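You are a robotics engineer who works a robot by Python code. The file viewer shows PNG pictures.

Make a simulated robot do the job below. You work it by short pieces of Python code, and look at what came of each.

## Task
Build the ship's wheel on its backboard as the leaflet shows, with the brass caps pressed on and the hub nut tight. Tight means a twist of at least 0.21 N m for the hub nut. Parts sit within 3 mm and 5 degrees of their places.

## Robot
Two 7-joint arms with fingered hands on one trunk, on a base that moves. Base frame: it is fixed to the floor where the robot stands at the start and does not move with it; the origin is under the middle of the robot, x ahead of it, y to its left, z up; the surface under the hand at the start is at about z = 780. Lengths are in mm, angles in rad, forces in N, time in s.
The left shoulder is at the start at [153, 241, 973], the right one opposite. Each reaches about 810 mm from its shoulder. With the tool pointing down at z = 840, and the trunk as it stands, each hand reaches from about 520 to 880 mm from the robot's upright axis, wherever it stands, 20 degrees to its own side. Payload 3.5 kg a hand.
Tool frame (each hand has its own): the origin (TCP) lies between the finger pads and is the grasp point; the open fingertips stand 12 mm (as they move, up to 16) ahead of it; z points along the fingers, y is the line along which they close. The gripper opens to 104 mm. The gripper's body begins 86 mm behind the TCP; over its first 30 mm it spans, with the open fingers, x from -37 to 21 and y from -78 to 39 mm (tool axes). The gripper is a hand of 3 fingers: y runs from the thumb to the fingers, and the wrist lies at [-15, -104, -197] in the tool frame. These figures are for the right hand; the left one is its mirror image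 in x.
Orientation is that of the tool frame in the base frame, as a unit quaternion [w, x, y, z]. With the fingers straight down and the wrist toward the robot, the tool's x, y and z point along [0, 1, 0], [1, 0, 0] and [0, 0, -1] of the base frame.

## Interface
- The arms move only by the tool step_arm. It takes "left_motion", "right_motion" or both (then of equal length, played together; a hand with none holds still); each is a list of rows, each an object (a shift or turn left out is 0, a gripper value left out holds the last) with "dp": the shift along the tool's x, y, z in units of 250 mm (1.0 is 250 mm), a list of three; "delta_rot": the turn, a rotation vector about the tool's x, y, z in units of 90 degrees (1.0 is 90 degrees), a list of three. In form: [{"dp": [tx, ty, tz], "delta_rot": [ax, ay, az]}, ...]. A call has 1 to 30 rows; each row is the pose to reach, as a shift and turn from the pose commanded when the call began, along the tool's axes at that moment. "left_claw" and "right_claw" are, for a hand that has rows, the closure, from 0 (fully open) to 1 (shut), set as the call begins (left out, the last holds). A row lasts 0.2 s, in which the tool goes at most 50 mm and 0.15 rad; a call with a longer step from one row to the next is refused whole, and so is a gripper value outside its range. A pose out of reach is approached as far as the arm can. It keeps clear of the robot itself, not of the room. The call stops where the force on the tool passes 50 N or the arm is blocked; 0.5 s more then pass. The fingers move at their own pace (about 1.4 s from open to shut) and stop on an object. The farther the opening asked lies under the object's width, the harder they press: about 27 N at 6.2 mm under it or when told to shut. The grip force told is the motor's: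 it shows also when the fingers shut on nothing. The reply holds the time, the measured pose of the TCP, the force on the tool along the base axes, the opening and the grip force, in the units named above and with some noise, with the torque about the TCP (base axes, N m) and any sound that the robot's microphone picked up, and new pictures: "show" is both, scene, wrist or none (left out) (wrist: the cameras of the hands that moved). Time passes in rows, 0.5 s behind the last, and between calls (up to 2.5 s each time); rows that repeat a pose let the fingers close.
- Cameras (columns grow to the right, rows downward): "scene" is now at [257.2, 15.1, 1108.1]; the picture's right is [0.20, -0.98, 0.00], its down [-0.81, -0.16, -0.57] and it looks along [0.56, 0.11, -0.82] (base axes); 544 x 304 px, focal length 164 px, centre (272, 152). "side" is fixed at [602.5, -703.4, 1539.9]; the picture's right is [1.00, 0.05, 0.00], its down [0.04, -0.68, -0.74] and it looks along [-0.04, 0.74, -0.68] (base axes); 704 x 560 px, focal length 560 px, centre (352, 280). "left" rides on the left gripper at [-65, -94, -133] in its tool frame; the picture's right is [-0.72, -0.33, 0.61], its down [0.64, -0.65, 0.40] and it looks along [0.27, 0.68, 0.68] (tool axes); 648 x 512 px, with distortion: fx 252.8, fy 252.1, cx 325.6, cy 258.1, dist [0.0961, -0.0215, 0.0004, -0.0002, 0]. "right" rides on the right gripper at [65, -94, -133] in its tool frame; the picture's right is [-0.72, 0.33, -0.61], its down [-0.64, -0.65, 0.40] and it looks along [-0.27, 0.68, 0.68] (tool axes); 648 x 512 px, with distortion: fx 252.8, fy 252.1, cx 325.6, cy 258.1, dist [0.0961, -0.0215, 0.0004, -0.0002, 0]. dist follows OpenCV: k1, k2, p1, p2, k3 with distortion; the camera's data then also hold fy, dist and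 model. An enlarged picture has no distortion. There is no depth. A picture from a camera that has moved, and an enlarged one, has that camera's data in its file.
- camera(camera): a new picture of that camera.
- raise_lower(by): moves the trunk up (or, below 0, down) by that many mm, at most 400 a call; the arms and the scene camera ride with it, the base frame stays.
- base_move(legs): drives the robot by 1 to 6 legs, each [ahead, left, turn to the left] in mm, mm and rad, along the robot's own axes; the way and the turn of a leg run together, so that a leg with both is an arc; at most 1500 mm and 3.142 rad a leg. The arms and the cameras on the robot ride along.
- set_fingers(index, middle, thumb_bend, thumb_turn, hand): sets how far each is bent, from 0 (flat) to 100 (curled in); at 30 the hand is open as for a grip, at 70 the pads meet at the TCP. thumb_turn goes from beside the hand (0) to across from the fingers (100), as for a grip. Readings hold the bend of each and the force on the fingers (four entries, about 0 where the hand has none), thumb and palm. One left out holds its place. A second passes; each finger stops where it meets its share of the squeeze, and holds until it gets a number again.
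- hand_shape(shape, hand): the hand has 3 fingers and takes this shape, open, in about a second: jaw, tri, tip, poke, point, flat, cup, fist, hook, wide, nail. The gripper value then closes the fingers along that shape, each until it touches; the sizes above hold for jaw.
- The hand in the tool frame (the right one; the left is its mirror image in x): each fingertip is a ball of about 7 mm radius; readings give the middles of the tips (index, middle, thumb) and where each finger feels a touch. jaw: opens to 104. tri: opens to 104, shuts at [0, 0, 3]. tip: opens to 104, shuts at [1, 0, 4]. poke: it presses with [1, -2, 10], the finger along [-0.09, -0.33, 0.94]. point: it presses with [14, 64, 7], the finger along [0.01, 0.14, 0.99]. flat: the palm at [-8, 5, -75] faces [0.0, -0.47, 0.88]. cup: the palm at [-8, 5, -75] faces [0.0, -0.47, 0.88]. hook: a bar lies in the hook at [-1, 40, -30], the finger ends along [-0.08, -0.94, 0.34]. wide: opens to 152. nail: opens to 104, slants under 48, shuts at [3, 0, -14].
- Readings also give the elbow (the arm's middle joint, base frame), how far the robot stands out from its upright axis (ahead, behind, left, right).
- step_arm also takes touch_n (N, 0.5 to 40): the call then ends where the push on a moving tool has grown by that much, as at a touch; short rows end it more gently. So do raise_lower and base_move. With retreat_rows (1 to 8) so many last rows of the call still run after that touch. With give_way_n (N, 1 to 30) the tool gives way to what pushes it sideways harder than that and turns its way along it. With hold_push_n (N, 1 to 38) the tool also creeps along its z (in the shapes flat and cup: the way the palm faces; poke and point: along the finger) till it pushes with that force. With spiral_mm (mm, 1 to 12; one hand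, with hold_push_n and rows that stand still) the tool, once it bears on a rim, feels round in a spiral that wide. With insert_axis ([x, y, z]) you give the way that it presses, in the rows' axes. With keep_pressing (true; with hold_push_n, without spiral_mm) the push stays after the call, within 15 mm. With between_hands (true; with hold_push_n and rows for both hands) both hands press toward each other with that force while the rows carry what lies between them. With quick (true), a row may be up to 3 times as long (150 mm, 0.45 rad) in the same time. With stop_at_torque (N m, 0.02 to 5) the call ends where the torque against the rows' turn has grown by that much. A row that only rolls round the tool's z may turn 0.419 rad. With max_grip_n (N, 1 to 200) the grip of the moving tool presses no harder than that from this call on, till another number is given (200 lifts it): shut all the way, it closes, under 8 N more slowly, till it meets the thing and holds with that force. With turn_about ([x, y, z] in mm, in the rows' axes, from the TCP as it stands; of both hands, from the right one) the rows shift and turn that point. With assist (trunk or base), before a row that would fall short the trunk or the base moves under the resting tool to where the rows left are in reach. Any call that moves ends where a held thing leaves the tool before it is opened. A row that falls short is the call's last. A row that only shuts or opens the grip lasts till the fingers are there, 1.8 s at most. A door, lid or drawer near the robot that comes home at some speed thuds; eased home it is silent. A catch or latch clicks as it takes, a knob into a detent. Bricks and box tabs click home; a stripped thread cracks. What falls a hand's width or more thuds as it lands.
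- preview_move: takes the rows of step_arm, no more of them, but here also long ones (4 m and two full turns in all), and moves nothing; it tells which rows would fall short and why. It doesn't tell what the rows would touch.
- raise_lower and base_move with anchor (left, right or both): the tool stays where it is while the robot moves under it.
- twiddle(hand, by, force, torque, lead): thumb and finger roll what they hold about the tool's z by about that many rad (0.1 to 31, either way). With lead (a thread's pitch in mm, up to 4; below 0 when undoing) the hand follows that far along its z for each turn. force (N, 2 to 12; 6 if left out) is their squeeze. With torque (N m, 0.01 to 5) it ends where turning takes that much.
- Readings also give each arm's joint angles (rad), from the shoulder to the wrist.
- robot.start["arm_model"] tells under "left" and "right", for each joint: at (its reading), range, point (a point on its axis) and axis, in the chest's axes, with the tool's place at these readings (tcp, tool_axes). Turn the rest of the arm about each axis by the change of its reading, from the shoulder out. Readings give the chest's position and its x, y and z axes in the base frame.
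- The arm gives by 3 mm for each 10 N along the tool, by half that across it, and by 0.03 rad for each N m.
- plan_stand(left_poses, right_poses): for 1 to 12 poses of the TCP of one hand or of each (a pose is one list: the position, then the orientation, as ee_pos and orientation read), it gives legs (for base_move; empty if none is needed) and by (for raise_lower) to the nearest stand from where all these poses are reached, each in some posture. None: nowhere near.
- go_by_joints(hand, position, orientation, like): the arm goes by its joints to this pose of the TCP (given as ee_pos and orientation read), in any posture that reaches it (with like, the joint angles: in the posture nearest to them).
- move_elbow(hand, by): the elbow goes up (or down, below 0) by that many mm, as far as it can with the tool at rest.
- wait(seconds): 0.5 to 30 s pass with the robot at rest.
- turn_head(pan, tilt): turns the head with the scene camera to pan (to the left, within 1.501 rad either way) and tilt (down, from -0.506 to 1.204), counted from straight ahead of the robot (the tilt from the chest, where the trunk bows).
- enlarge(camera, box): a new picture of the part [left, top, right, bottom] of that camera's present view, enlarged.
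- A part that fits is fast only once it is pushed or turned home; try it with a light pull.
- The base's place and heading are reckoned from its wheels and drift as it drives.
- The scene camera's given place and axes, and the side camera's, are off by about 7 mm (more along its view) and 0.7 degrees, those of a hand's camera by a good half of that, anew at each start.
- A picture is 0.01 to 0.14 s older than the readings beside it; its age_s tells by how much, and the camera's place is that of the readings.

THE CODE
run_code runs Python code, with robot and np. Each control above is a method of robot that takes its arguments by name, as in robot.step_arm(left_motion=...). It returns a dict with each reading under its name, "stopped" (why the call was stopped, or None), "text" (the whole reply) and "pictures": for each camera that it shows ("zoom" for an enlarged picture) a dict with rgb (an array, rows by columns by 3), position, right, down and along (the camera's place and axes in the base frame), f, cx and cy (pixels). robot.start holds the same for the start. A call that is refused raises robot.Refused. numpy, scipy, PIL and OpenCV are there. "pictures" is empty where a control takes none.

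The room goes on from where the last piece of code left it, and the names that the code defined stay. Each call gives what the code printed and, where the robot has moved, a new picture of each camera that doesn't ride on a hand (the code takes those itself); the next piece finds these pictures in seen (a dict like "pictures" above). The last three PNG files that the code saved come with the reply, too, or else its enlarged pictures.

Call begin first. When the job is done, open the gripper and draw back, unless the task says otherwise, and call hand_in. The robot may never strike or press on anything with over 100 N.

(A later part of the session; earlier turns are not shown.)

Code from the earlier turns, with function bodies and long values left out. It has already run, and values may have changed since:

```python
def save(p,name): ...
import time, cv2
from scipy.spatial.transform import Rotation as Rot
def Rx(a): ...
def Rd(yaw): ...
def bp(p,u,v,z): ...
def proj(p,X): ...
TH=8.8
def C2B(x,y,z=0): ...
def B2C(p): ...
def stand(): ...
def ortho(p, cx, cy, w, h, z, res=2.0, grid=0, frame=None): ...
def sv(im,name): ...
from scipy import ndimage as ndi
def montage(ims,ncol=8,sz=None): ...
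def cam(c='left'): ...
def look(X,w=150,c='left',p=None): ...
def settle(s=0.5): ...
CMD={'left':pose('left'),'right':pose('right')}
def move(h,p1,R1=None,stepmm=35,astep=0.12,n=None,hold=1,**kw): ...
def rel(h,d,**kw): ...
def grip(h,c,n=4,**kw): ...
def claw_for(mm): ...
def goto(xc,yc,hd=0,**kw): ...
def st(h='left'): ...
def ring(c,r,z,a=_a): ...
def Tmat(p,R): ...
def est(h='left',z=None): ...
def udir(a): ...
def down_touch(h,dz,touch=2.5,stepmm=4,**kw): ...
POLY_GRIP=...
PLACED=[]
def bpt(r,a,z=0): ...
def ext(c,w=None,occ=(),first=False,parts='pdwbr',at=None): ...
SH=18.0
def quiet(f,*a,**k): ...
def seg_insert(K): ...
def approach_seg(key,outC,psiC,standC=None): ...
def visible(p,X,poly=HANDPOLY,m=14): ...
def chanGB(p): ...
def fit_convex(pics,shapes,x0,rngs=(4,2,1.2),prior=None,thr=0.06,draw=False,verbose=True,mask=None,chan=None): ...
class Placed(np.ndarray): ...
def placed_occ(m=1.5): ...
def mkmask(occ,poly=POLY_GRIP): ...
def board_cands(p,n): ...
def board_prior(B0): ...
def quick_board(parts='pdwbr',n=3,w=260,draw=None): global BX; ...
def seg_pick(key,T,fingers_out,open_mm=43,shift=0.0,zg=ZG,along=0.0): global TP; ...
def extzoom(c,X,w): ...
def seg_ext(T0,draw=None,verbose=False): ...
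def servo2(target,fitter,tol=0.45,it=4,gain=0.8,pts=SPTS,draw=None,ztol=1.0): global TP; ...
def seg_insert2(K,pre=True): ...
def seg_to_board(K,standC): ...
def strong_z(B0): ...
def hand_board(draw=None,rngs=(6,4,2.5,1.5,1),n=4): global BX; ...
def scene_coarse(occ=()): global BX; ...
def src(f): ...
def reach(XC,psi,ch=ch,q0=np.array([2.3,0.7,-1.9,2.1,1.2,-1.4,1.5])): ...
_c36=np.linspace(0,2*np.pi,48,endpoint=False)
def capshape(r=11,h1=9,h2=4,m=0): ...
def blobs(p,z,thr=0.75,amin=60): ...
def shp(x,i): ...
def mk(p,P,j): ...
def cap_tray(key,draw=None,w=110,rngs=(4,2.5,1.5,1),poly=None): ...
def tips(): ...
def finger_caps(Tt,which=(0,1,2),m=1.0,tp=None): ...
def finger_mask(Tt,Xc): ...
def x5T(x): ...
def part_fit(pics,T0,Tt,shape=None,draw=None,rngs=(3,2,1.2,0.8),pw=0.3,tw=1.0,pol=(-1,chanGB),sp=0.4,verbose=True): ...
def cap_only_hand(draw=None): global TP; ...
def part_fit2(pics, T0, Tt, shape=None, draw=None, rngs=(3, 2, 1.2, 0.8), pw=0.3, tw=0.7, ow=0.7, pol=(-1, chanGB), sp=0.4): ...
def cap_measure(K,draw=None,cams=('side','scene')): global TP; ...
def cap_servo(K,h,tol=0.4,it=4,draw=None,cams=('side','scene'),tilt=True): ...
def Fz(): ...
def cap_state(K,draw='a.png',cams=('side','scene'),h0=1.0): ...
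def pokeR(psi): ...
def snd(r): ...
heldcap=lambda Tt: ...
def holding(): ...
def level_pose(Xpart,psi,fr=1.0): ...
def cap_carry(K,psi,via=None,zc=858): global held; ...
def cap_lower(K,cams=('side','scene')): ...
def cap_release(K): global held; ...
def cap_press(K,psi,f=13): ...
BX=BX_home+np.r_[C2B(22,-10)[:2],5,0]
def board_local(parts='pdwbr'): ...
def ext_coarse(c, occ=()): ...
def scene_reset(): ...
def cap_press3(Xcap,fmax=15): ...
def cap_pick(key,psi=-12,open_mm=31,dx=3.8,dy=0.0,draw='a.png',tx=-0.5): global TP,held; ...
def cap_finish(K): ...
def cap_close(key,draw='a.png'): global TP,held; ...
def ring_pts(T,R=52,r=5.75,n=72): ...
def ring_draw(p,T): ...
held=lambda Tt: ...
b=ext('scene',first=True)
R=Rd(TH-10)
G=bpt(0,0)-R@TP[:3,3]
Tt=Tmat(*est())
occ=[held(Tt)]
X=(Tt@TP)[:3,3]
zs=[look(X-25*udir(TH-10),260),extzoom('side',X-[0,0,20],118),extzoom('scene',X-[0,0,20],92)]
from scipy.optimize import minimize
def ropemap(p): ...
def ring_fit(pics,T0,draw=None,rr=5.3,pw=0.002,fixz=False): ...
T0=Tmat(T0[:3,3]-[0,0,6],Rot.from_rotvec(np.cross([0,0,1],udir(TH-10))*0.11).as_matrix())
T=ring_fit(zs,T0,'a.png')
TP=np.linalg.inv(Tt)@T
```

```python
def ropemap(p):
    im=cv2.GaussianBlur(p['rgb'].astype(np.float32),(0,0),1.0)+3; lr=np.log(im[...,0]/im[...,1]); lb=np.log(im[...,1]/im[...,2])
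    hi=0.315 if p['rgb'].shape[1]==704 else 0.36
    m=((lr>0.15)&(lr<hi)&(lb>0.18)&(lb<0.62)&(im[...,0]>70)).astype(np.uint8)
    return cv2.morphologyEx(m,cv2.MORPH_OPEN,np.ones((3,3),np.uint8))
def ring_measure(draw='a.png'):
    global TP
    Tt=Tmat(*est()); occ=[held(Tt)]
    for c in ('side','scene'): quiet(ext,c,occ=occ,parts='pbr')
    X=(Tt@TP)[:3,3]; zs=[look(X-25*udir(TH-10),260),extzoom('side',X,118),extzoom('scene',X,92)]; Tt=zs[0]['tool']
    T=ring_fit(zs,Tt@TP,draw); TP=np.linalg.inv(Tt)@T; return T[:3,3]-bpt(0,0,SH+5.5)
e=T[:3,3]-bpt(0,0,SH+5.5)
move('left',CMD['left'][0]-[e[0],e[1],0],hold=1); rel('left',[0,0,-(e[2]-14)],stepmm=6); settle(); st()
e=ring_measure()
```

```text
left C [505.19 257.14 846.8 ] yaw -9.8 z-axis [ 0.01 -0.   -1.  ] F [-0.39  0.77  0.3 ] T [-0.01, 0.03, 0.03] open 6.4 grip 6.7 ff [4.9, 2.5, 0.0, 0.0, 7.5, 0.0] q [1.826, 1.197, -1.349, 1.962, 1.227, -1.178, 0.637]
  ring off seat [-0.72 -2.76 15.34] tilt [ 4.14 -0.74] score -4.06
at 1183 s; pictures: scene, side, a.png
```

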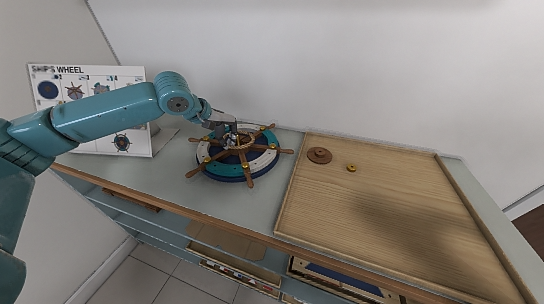

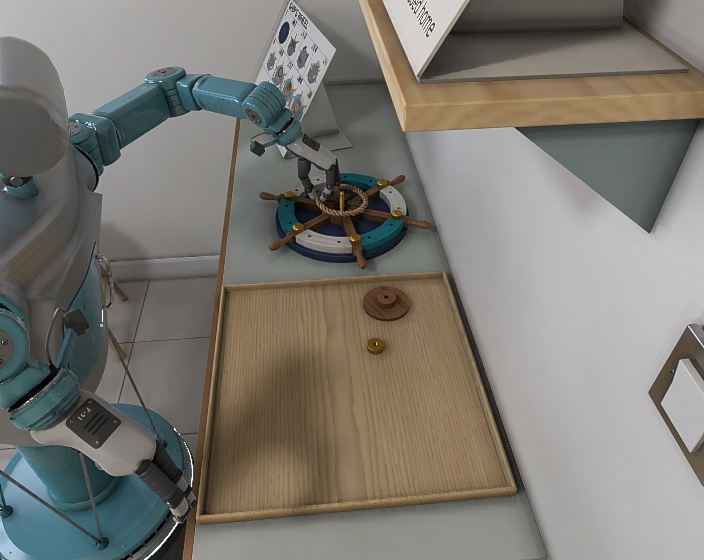

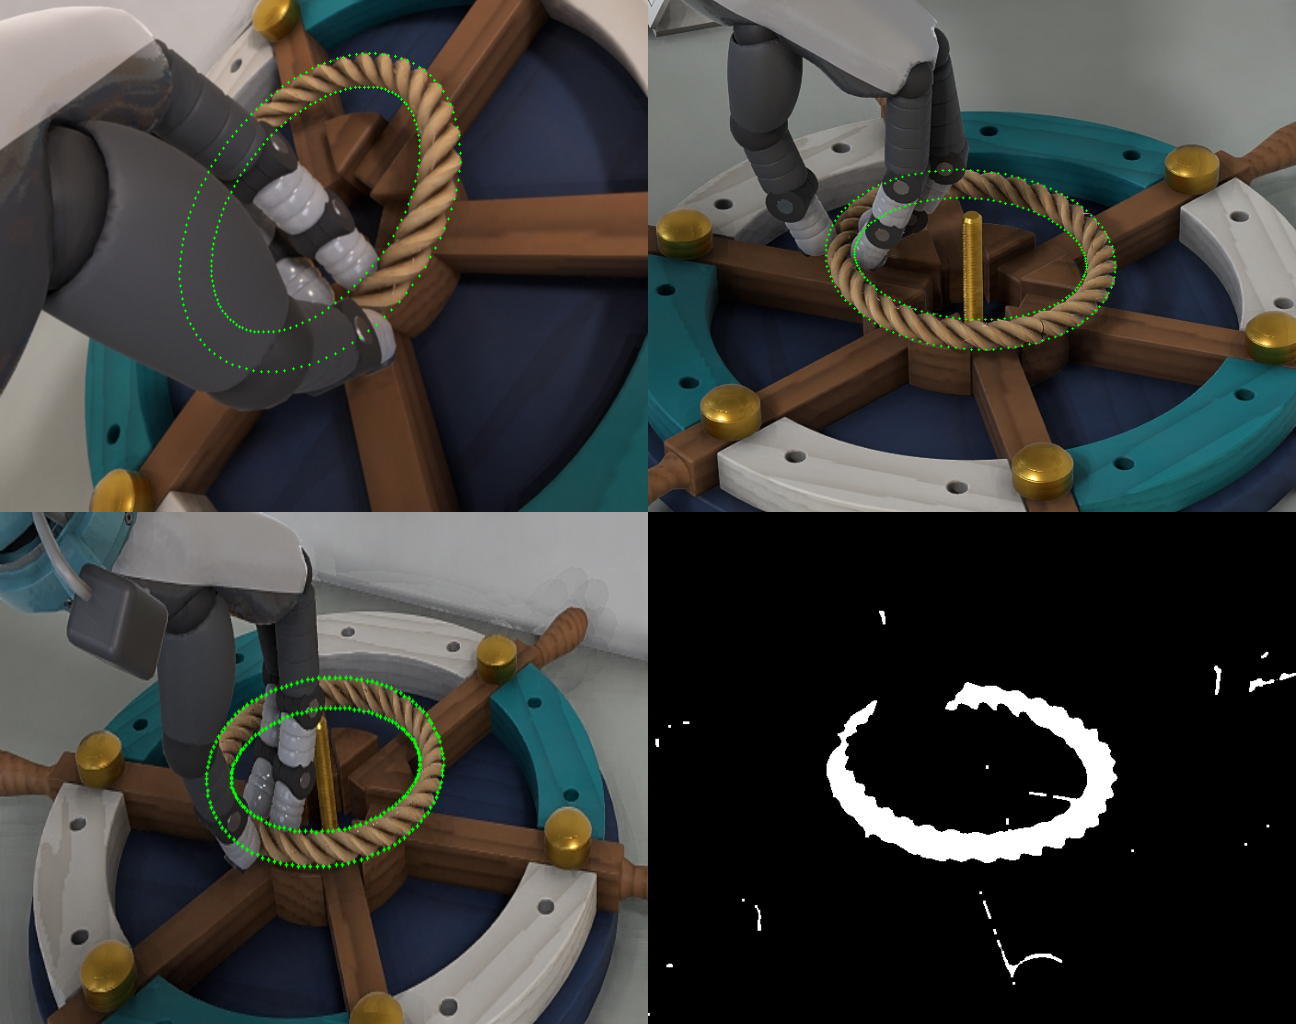

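```python
for h in (12.0,10.5,10.0):
    move('left',CMD['left'][0]-0.85*np.array([e[0],e[1],e[2]-h]),hold=1); settle(); e=ring_measure()
    if h<12 and np.hypot(*e[:2])<0.6: break
st()
if np.hypot(*e[:2])<1.0:
    r=down_touch('left',9,touch=1.5,stepmm=1.5); settle(); st(); tips(); e=ring_measure()
```

```text
ring off seat [-0.25  0.76 11.63] tilt [ 4.08 -1.45] score -3.98
  ring off seat [-0.03  0.03 10.94] tilt [ 3.62 -1.94] score -3.99
left C [504.24 258.2  843.4 ] yaw -9.8 z-axis [ 0.01 -0.   -1.  ] F [ 0.23  0.17 -0.5 ] T [0.02, -0.01, 0.01] open 4.8 grip 7.0 ff [4.6, 2.1, 0.0, 0.0, 6.7, 0.0] q [1.817, 1.199, -1.351, 1.958, 1.22, -1.168, 0.635]
left C [504.55 258.25 834.3 ] yaw -9.8 z-axis [ 0.01 -0.   -1.  ] F [1.16 0.33 1.2 ] T [0.02, -0.02, 0.02] open 4.8 grip 6.9 ff [5.7, 2.0, 0.0, 0.0, 6.7, 0.1] q [1.798, 1.201, -1.358, 1.96, 1.203, -1.148, 0.642]
  tips [[-5.6, 7.7, 4.8], [11.8, 8.8, 3.8], [-0.4, -13.1, 3.2]] touch [[-6.8, 4.4, 5.8], [12.1, 4.0, 2.8], [0.6, -8.2, 3.6]]
  ring off seat [0.44 0.06 3.92] tilt [ 2.44 -1.52] score -3.85
at 1187 s; pictures: scene, side, a.png
```

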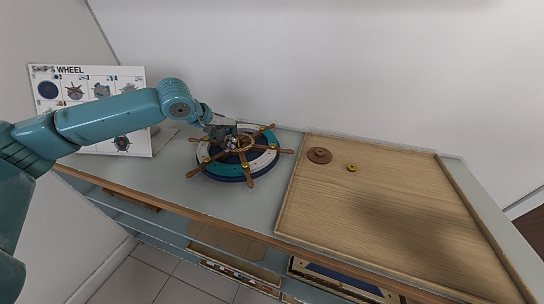

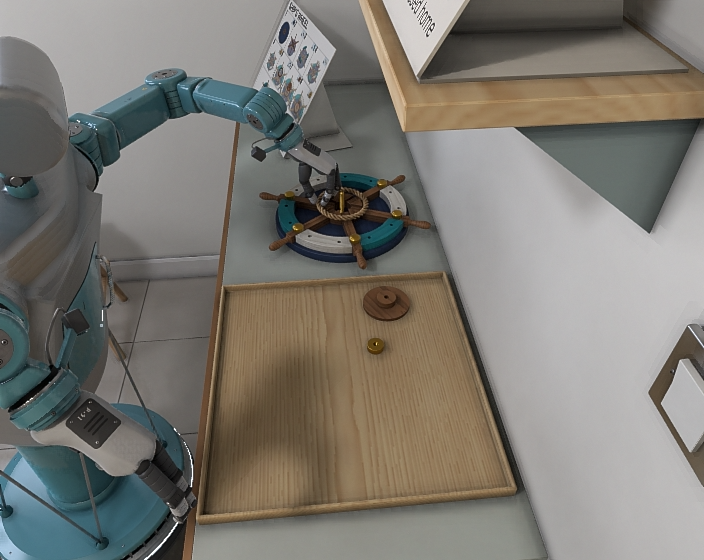

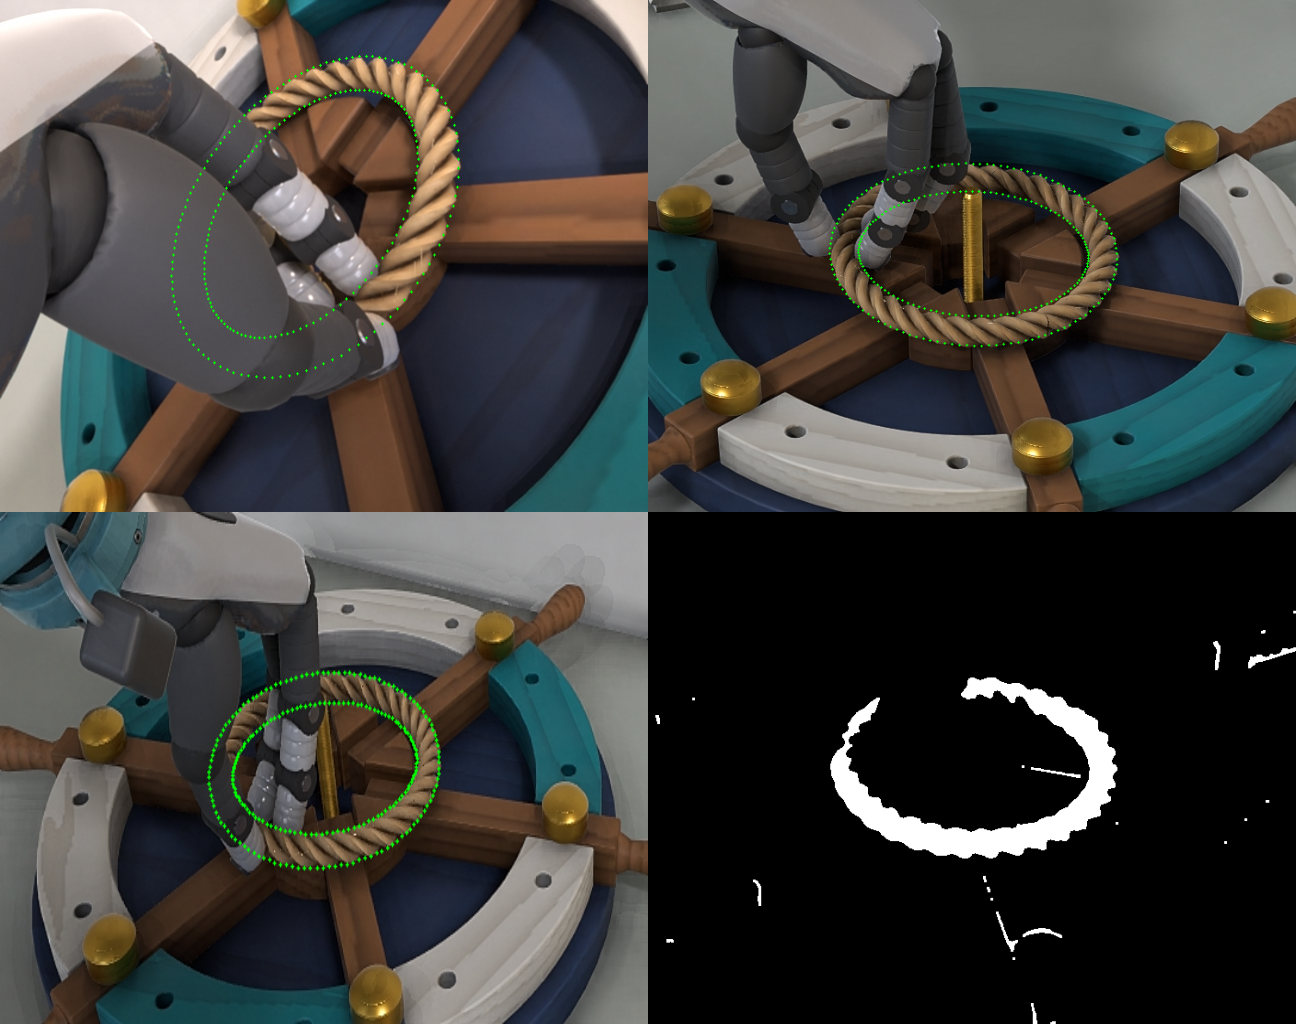

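```python
rel('left',[0,0,0.8],hold=1); grip('left',claw_for(19),n=5); settle(); st(); tips()
r=down_touch('left',-24,touch=2,stepmm=4); rel('left',[0,0,35]); held=None
move('left',CMD['left'][0]+C2B(-10,-15,10)); settle()
def ring_state(draw='a.png'):
    for c in ('side','scene'): quiet(ext,c,parts='pbr')
    X=bpt(0,0,SH+5.5); zs=[look(X,200),extzoom('side',X,118),extzoom('scene',X,92)]
    return ring_fit(zs,Tmat(X,np.eye(3)),draw)
T=ring_state()
```

```text
left C [504.48 258.46 834.4 ] yaw -9.8 z-axis [ 0.01 -0.   -1.  ] F [-1.   -0.55 -0.5 ] T [-0.01, 0.03, 0.02] open 20.2 grip 0.0 ff [0.0, 0.0, 0.0, 0.0, 0.0, 0.0] q [1.798, 1.201, -1.356, 1.962, 1.204, -1.15, 0.642]
  tips [[-6.2, 15.0, 3.9], [11.1, 15.7, 4.5], [-0.5, -17.1, 3.0]] touch None
  ring off seat [-0.7  -1.43  1.63] tilt [0.36 0.25] score -4.98
at 1194 s; pictures: scene, side, a.png
```

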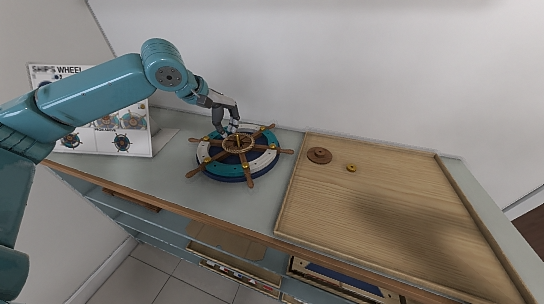

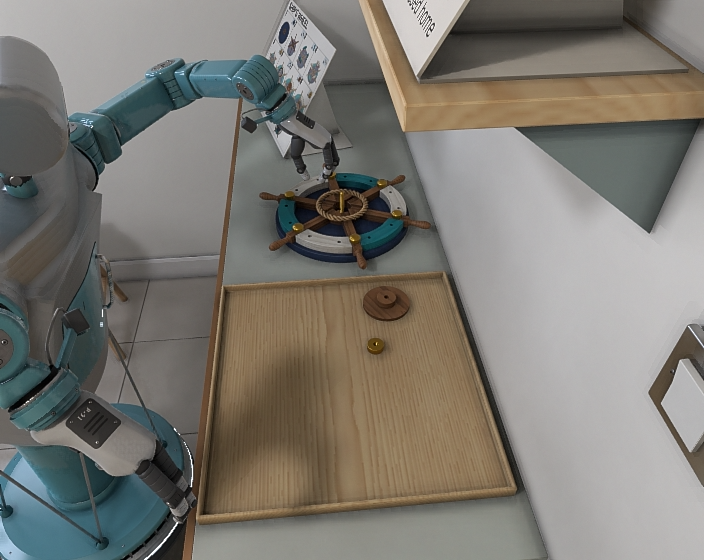

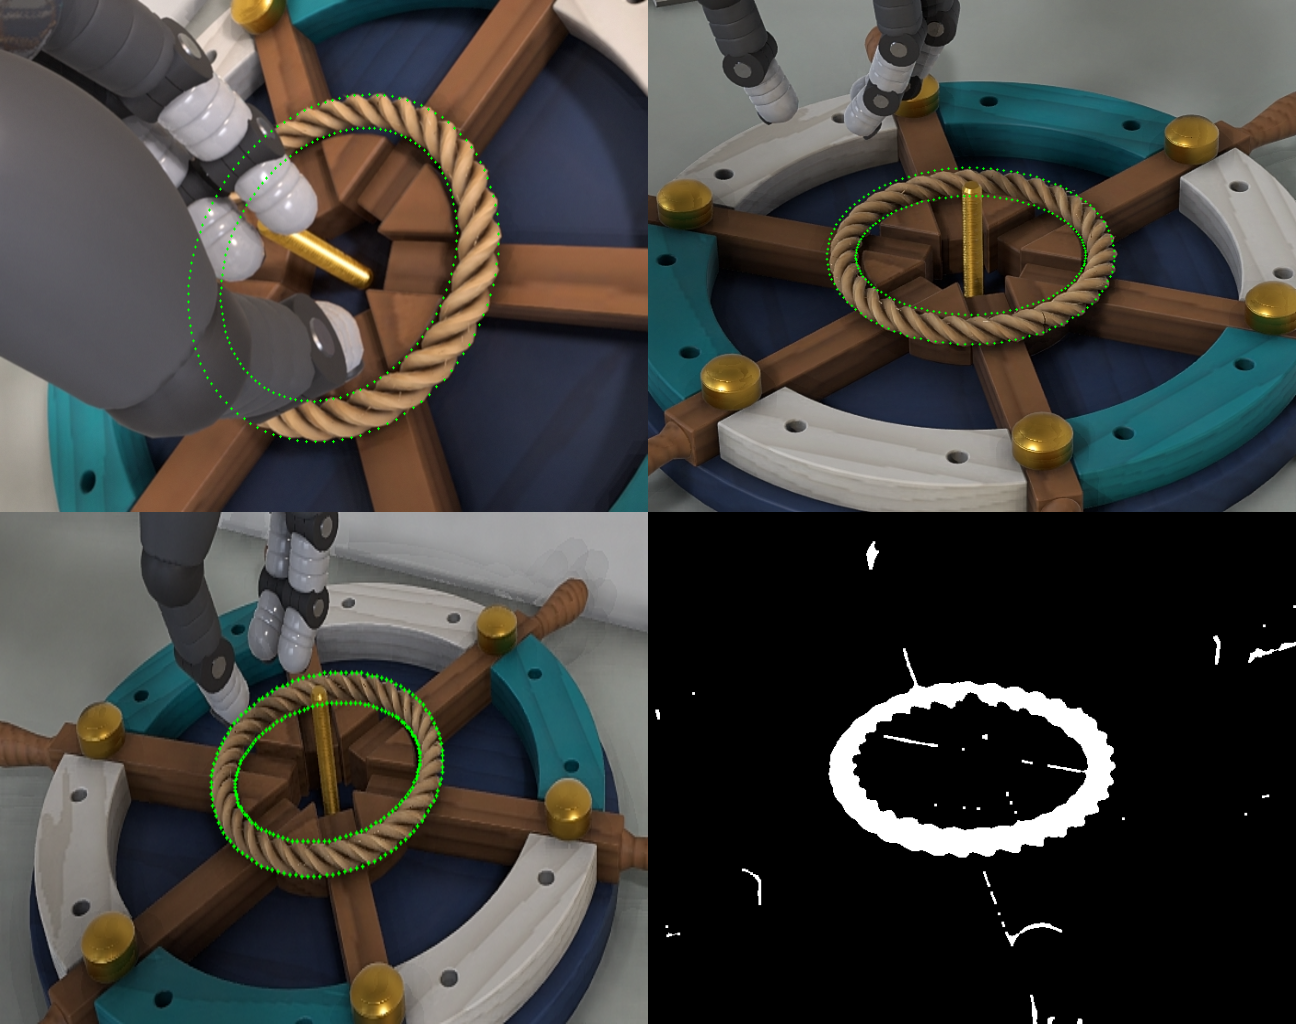

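```python
R=Rd(TH-10); G=bpt(0,0)-R@np.array([-65,-94,0])+C2B(-22,-12); G[2]=885
move('left',G,R); settle(); st()
z=look(bpt(0,0,24),300); hc=B2C(bpt(0,0)); print(B2C(z['position']),hc)
o=ortho(z,hc[0],hc[1],140,140,BX[3]+23.5,res=6)
sv(o,'a.png')
```

```text
left C [635.62 289.16 885.1 ] yaw -9.8 z-axis [-0.    0.01 -1.  ] F [ 0.84 -0.43 -0.9 ] T [0.01, 0.01, -0.01] open 20.2 grip 0.0 ff [0.1, 0.1, 0.1, 0.1, 0.0, 0.1] q [1.916, 0.824, -1.319, 1.204, 1.354, -1.187, 0.202]
[ 527.93  248.37 1018.6 ] [553.42 253.24 798.99]
at 1196 s; pictures: scene, side, a.png
```

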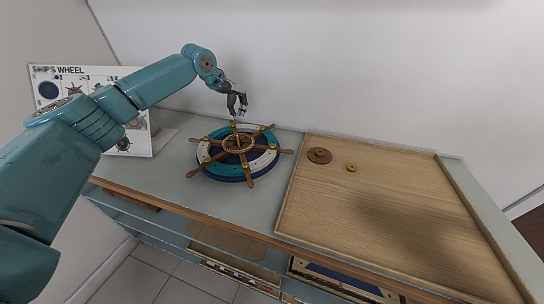

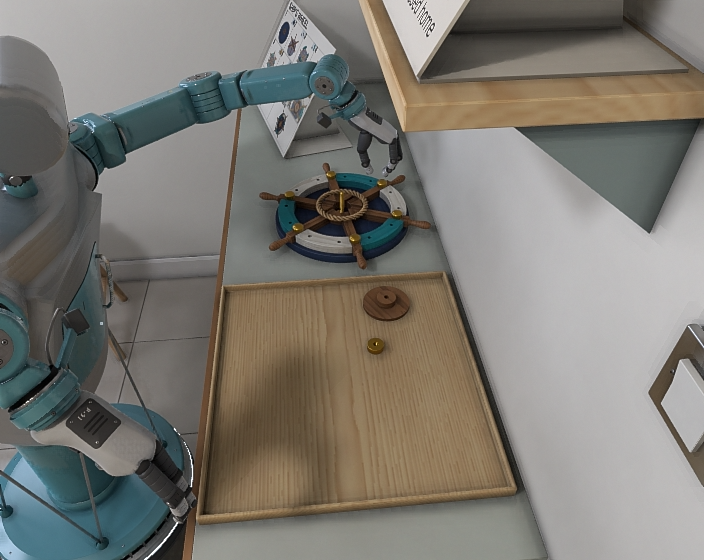

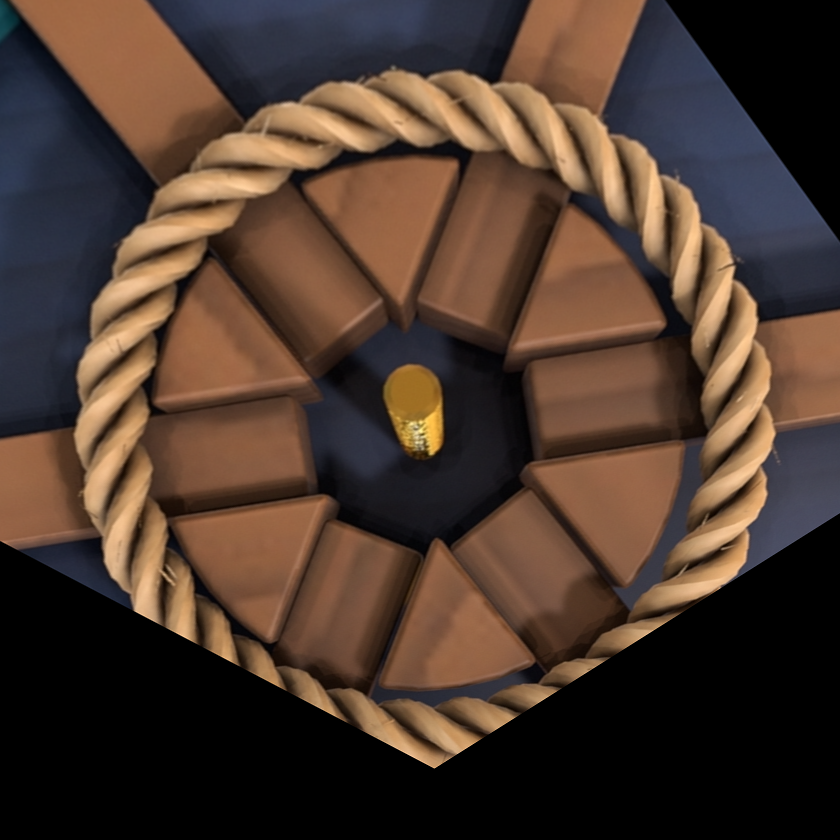

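```python
PLACED.append(('ring',0))
move('left',C2B(640,60,885),Rd(TH-10)); move('left',C2B(630,10,865)); grip('left',claw_for(50),n=5); settle(); st()
p=cam(); CV=[look(C2B(622,-33,795),190,p=p)]; NV=[look(C2B(589,-135,792),120,p=p)]
move('left',C2B(570,-40,850),Rd(TH-35)); settle(); st()
p=cam(); save(p,'b.png'); CV.append(look(C2B(622,-33,795),190,p=p)); NV.append(look(C2B(589,-135,792),120,p=p))
sv(montage([z['rgb'][:512] for z in CV+NV],2),'a.png')
```

```text
left C [629.12  10.58 866.  ] yaw -10.4 z-axis [-0.  0. -1.] F [0.49 0.53 0.6 ] T [-0.02, -0.01, 0.01] open 49.0 grip 0.0 ff [0.0, 0.0, 0.1, 0.0, 0.0, 0.0] q [1.953, 0.298, -1.443, 1.241, 1.115, -1.25, 0.803]
left C [569.17 -40.75 850.3 ] yaw -34.9 z-axis [-0. -0. -1.] F [ 0.58 -0.19 -0.3 ] T [-0.03, -0.03, -0.03] open 48.7 grip 0.0 ff [0.1, 0.1, 0.1, 0.0, 0.0, 0.0] q [1.904, 0.349, -1.422, 1.454, 1.236, -1.148, 0.538]
at 1202 s; pictures: scene, side, b.png, a.png
```

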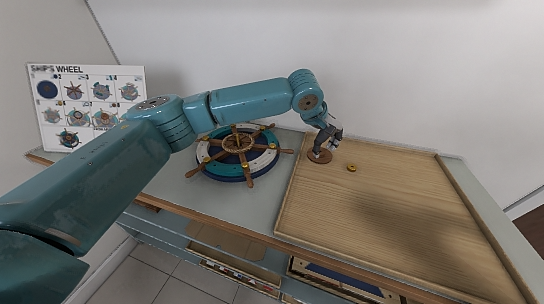

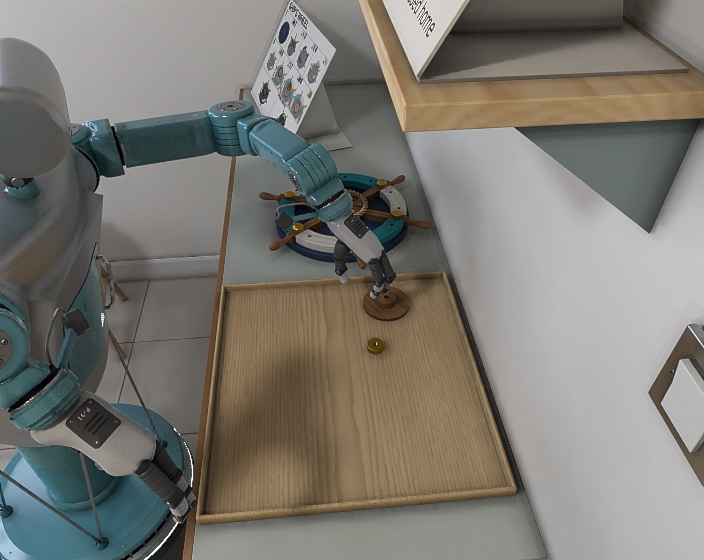

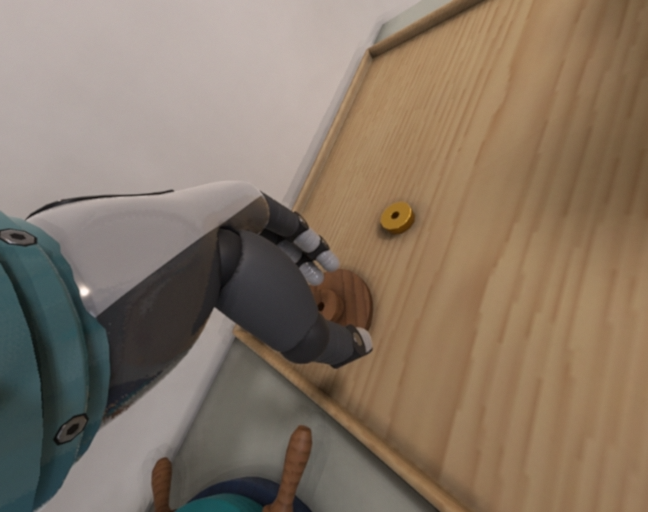

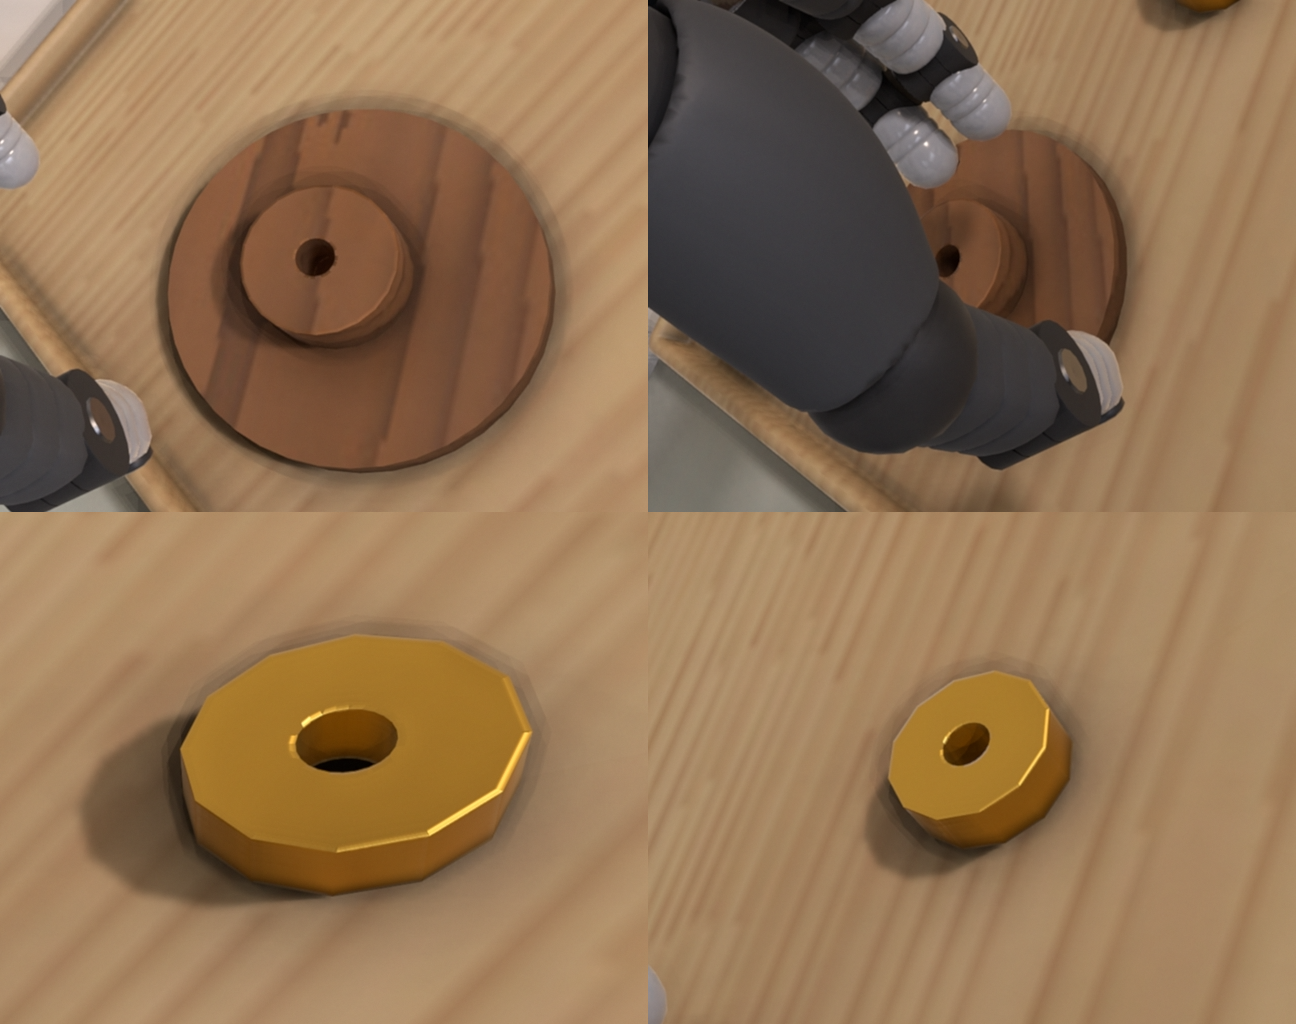

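```python
move('left',C2B(500,-30,870),Rd(TH-20)); settle()
for c in ('side','scene'): quiet(ext,c,parts='pbr')
CE=[extzoom('side',C2B(622,-33,795),80),extzoom('scene',C2B(622,-33,795),56)]
NE=[extzoom('side',C2B(589,-135,792),60),extzoom('scene',C2B(589,-135,792),46)]
def chanRG(p):
    if '_rg' not in p:
        im=p['rgb'].astype(np.float32); p['_rg']=cv2.GaussianBlur(np.log((im[...,0]+6)/(im[...,1]+6)),(0,0),1.0)*3
    return p['_rg']
def chanV(p):
    if '_v' not in p:
        im=p['rgb'].astype(np.float32); p['_v']=cv2.GaussianBlur(np.log(im[...,0]+10),(0,0),1.0)
    return p['_v']
_c96=np.linspace(0,2*np.pi,96,endpoint=False); c0=np.zeros(2)
def covshapes(r1,h1,r2,h2,r3):
    return [(np.vstack([ring(c0,r1,0,_c96),ring(c0,r1,h1,_c96)]),(-1,chanRG),1.0),(ring(c0,r3,h2,_c36),(1,chanV),0.3),(ring(c0,r2,h2,_c96),(-1,chanV),0.7)]
pics=CV+CE
def shp(x,i):
    off=np.r_[x[8+2*(i-1):10+2*(i-1)],0] if i else 0
    return [(P+x[:3]+off,a,b) for P,a,b in covshapes(*x[3:8])]
X=bp(CV[0],315,257,787.2+18); print(B2C(X))
x0=np.r_[X[:2],787.2,44,6,18,18,4.6,np.zeros(6)]
x,ims=fit_convex(pics,shp,x0,rngs=(5,3,2,1.2,1),mask=mk,draw=True,thr=0.03,prior=lambda y:np.r_[(y[2]-787.2)*5,y[8:10]*1.0,y[10:]*0.2])
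sv(montage(ims,2),'a.png'); print(B2C(x[:3]),x[3:]); XC=x.copy()
def nutshape(r,h,a,ch=0.0):
    A=np.radians(a+30*np.arange(12)); return np.vstack([ring(c0,r,0,A),ring(c0,r,h,A)])
pics=NV+NE
def shp(x,i):
    off=np.r_[x[7+2*(i-1):9+2*(i-1)],0] if i else 0
    return [(nutshape(x[3],x[4],x[5])+x[:3]+off,(-1,chanGB),0.5),(ring(c0,x[6],x[4],_c36)+x[:3]+off,(1,chanV),0.3)]
X=bp(NV[0],346,228,787.2+11); V=bp(NV[0],531,221,787.2+11)-X; print(B2C(X),np.linalg.norm(V))
x0=np.r_[X[:2],787.2,np.linalg.norm(V),11,np.degrees(np.arctan2(V[1],V[0])),4.4,np.zeros(6)]
x,ims=fit_convex(pics,shp,x0,rngs=(4,3,2,1.2,1),draw=True,thr=0.03,prior=lambda y:np.r_[(y[2]-787.2)*5,y[7:9]*1.0,y[9:]*0.2])
sv(montage(ims,2),'b.png'); print(B2C(x[:3]),x[3:]); XN=x.copy()
```

```text
[620.87 -30.12 805.2 ]
fit n 1177 median |e| 0.08 inl 0.97
[619.46 -29.95 788.42] [43.88  6.61 17.87 19.46  4.45 -0.71 -0.07 -0.02  0.33 -0.51  0.92]
[ 588.55 -136.2   798.2 ] 14.906587022900212
fit n 1086 median |e| 0.06 inl 0.95
[ 588.1  -135.55  788.64] [  14.7    10.62 -140.02    4.26   -0.82    0.24    0.03    0.32   -0.46    0.69]
at 1204 s; pictures: scene, side, a.png, b.png
```

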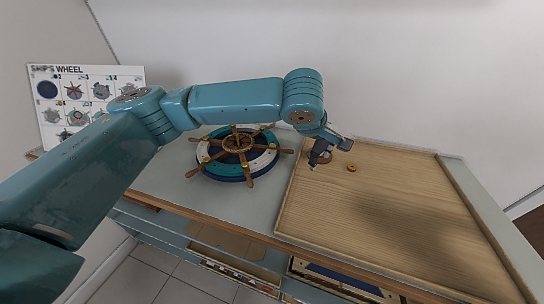

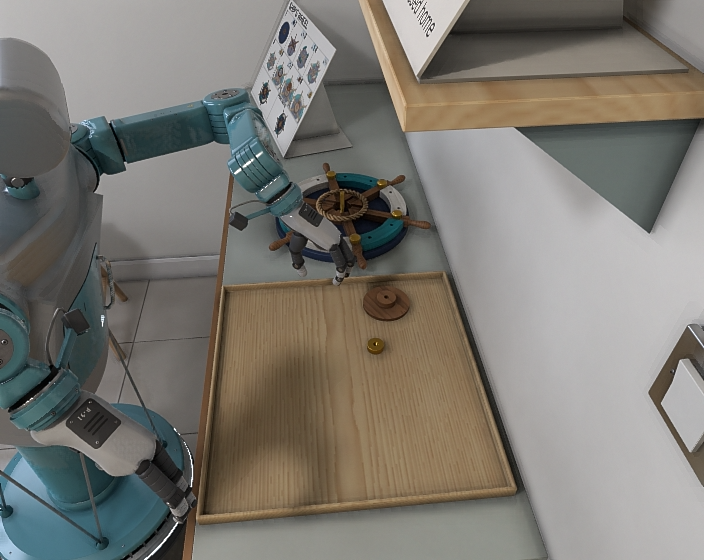

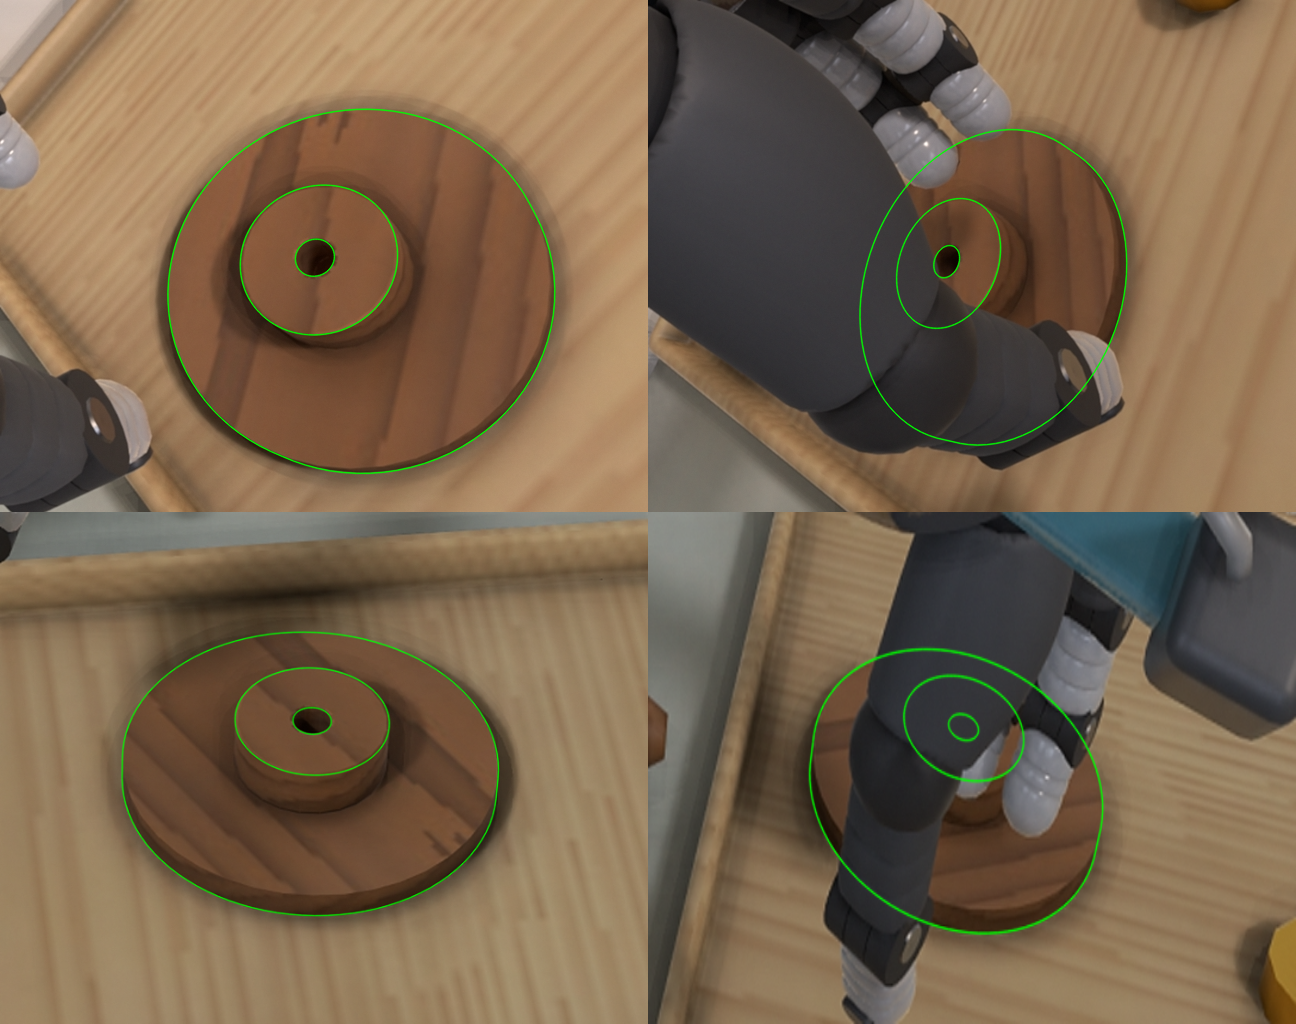

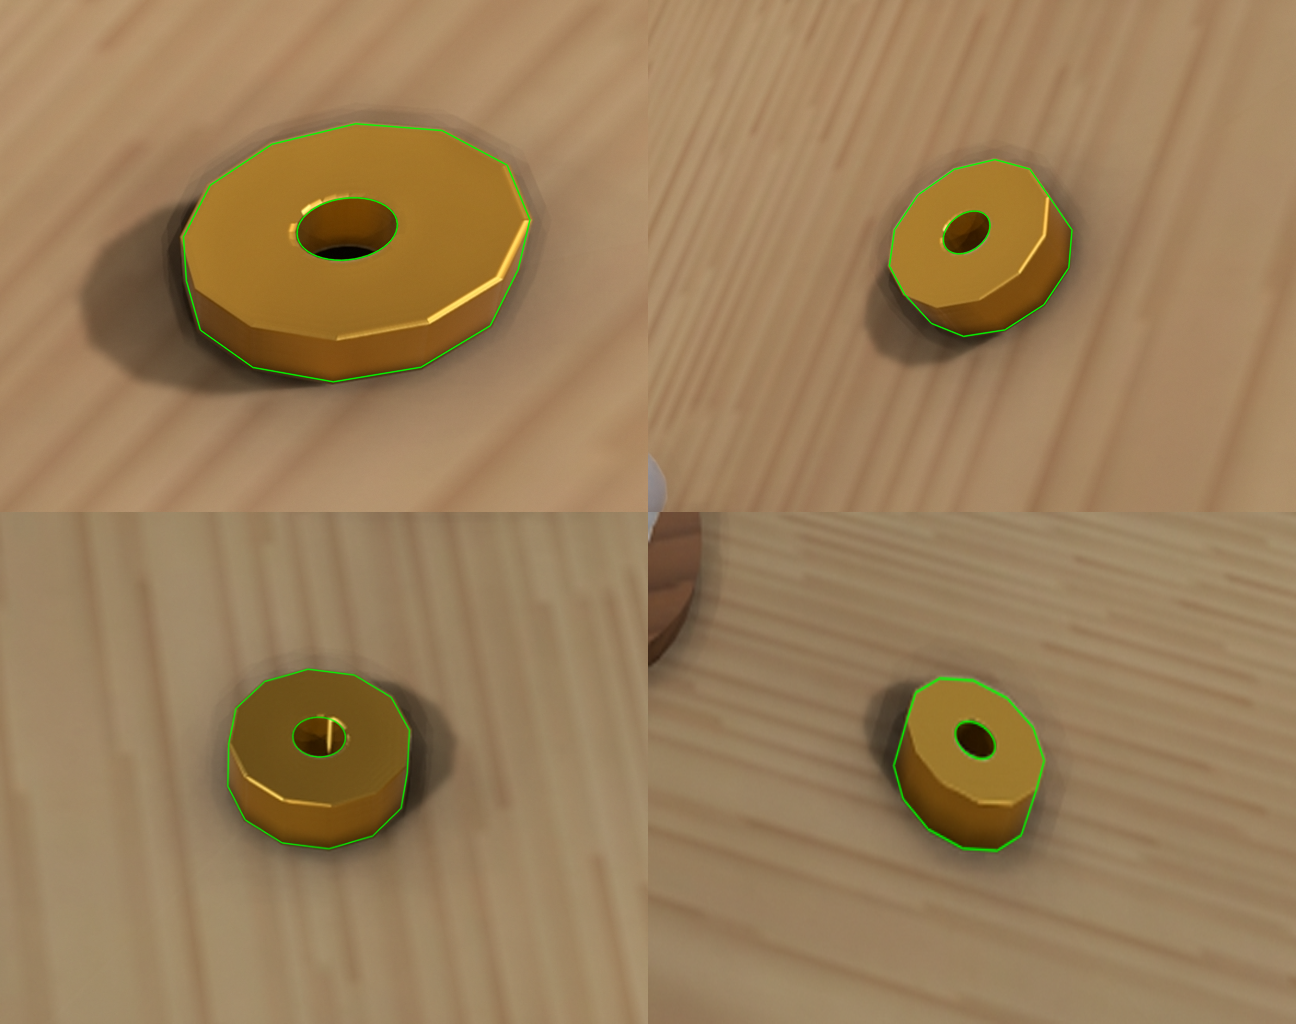

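```python
COV=XC[:3].copy(); NUT=XN[:3].copy(); CD=(43.9,6.7,17.9,19.6,4.45)
COVS=covshapes(*CD)
psi=-10; R=Rd(TH+psi)@Rx(-0.2)
G=COV-R@np.array([2.0,-0.7,0]); G[2]=845; move('left',G,R,hold=2); settle()
z=look(COV+[0,0,10],200)
x,ims=fit_convex([z],lambda x,i:[(P+x,a,b) for P,a,b in COVS],COV,rngs=(4,2,1.2,1),mask=lambda p,P,j:mkmask(finger_caps(z['tool']),POLY_GRIP)(p,P,j),draw=True,thr=0.03,prior=lambda y:np.r_[(y[2]-COV[2])*10])
print(B2C(x-COV)); sv(ims[0],'b.png'); COV=x
G=COV-R@np.array([2.0,-0.7,0]); G[2]=824; move('left',G,R,stepmm=10,hold=2); settle(); st()
r=down_touch('left',22,touch=1.8,stepmm=2); st(); tips()
if r['stopped'] and est()[0][2]<808.5:
    Tt=Tmat(*est())
    grip('left',1.0,n=6,max_grip_n=11); settle(); st(); tips()
    r=rel('left',[0,0,8],stepmm=2,hold=1); settle(); st(); tips()
    if holding(): rel('left',[0,0,16],stepmm=4); settle(); st(); tips()
    TP=np.linalg.inv(Tt)@Tmat(COV,np.eye(3)); print(TP[:3,3])
save(look((Tmat(*est())@TP)[:3,3]+[0,0,10],200),'a.png')
```

```text
fit n 279 median |e| 0.04 inl 0.96
[ 0.2   0.38 -1.8 ]
left C [619.25 -31.61 822.7 ] yaw -9.8 z-axis [ 0.01 -0.   -1.  ] F [ 1.07 -0.27  0.2 ] T [-0.02, 0.0, 0.0] open 48.7 grip 0.2 ff [0.0, 0.0, 0.0, 0.0, 0.1, 0.0] q [1.871, 0.215, -1.468, 1.25, 1.0, -1.227, 0.925]
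STOPPED: stopped in row 11 (left hand): the force on the tool changed by as much as was asked; the commanded pose now lies on the row's line, as far along as the tool got
left C [620.35 -31.07 804.8 ] yaw -9.8 z-axis [ 0.01 -0.   -1.  ] F [-0.47 -0.43 -0.2 ] T [-0.02, 0.06, -0.02] open 48.7 grip 0.0 ff [0.0, 0.0, 0.1, 0.0, 0.5, 0.0] q [1.852, 0.215, -1.503, 1.243, 0.988, -1.189, 0.944]
  tips [[-5.8, 31.5, 4.0], [11.0, 31.4, 4.2], [-0.2, -32.5, 2.9]] touch [None, None, [-3.1, -36.2, 12.0]]
left C [620.12 -31.24 805.1 ] yaw -9.8 z-axis [ 0.01 -0.   -1.  ] F [-0.27 -0.46  2.6 ] T [0.01, 0.03, -0.03] open 26.4 grip 10.9 ff [4.7, 4.8, 0.0, 0.0, 9.4, 0.0] q [1.852, 0.215, -1.501, 1.244, 0.988, -1.189, 0.944]
  tips [[-5.6, 19.8, 4.7], [12.5, 18.9, 4.7], [-0.7, -22.7, 3.1]] touch [[-3.8, 15.2, 3.4], [10.8, 14.7, 4.8], [1.1, -19.1, 4.0]]
left C [619.56 -30.95 812.9 ] yaw -9.9 z-axis [ 0.01 -0.   -1.  ] F [ 0.  0. -1.] T [0.01, -0.04, 0.0] open 25.1 grip 8.2 ff [3.4, 4.1, 0.0, 0.0, 7.4, 0.0] q [1.862, 0.215, -1.494, 1.244, 0.997, -1.201, 0.937]
  tips [[-5.6, 19.8, 4.7], [11.0, 18.2, 4.1], [-0.7, -22.7, 3.1]] touch [[-3.8, 15.3, 4.2], [9.7, 14.3, 3.8], [0.3, -18.5, 2.8]]
left C [620.67 -31.63 827.6 ] yaw -9.9 z-axis [ 0.01 -0.   -1.  ] F [0.12 0.79 0.  ] T [-0.01, 0.03, -0.02] open 25.1 grip 7.2 ff [3.4, 4.2, 0.0, 0.1, 7.2, 0.0] q [1.887, 0.213, -1.473, 1.241, 1.016, -1.227, 0.92]
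  tips [[-5.6, 19.8, 4.7], [11.0, 18.2, 4.1], [-0.7, -22.7, 3.1]] touch [[-5.0, 14.5, 4.1], [10.7, 14.4, 3.4], [1.0, -17.8, 3.5]]
[ 1.84 -0.77 18.68]
at 1217 s; pictures: scene, side, b.png, a.png
```

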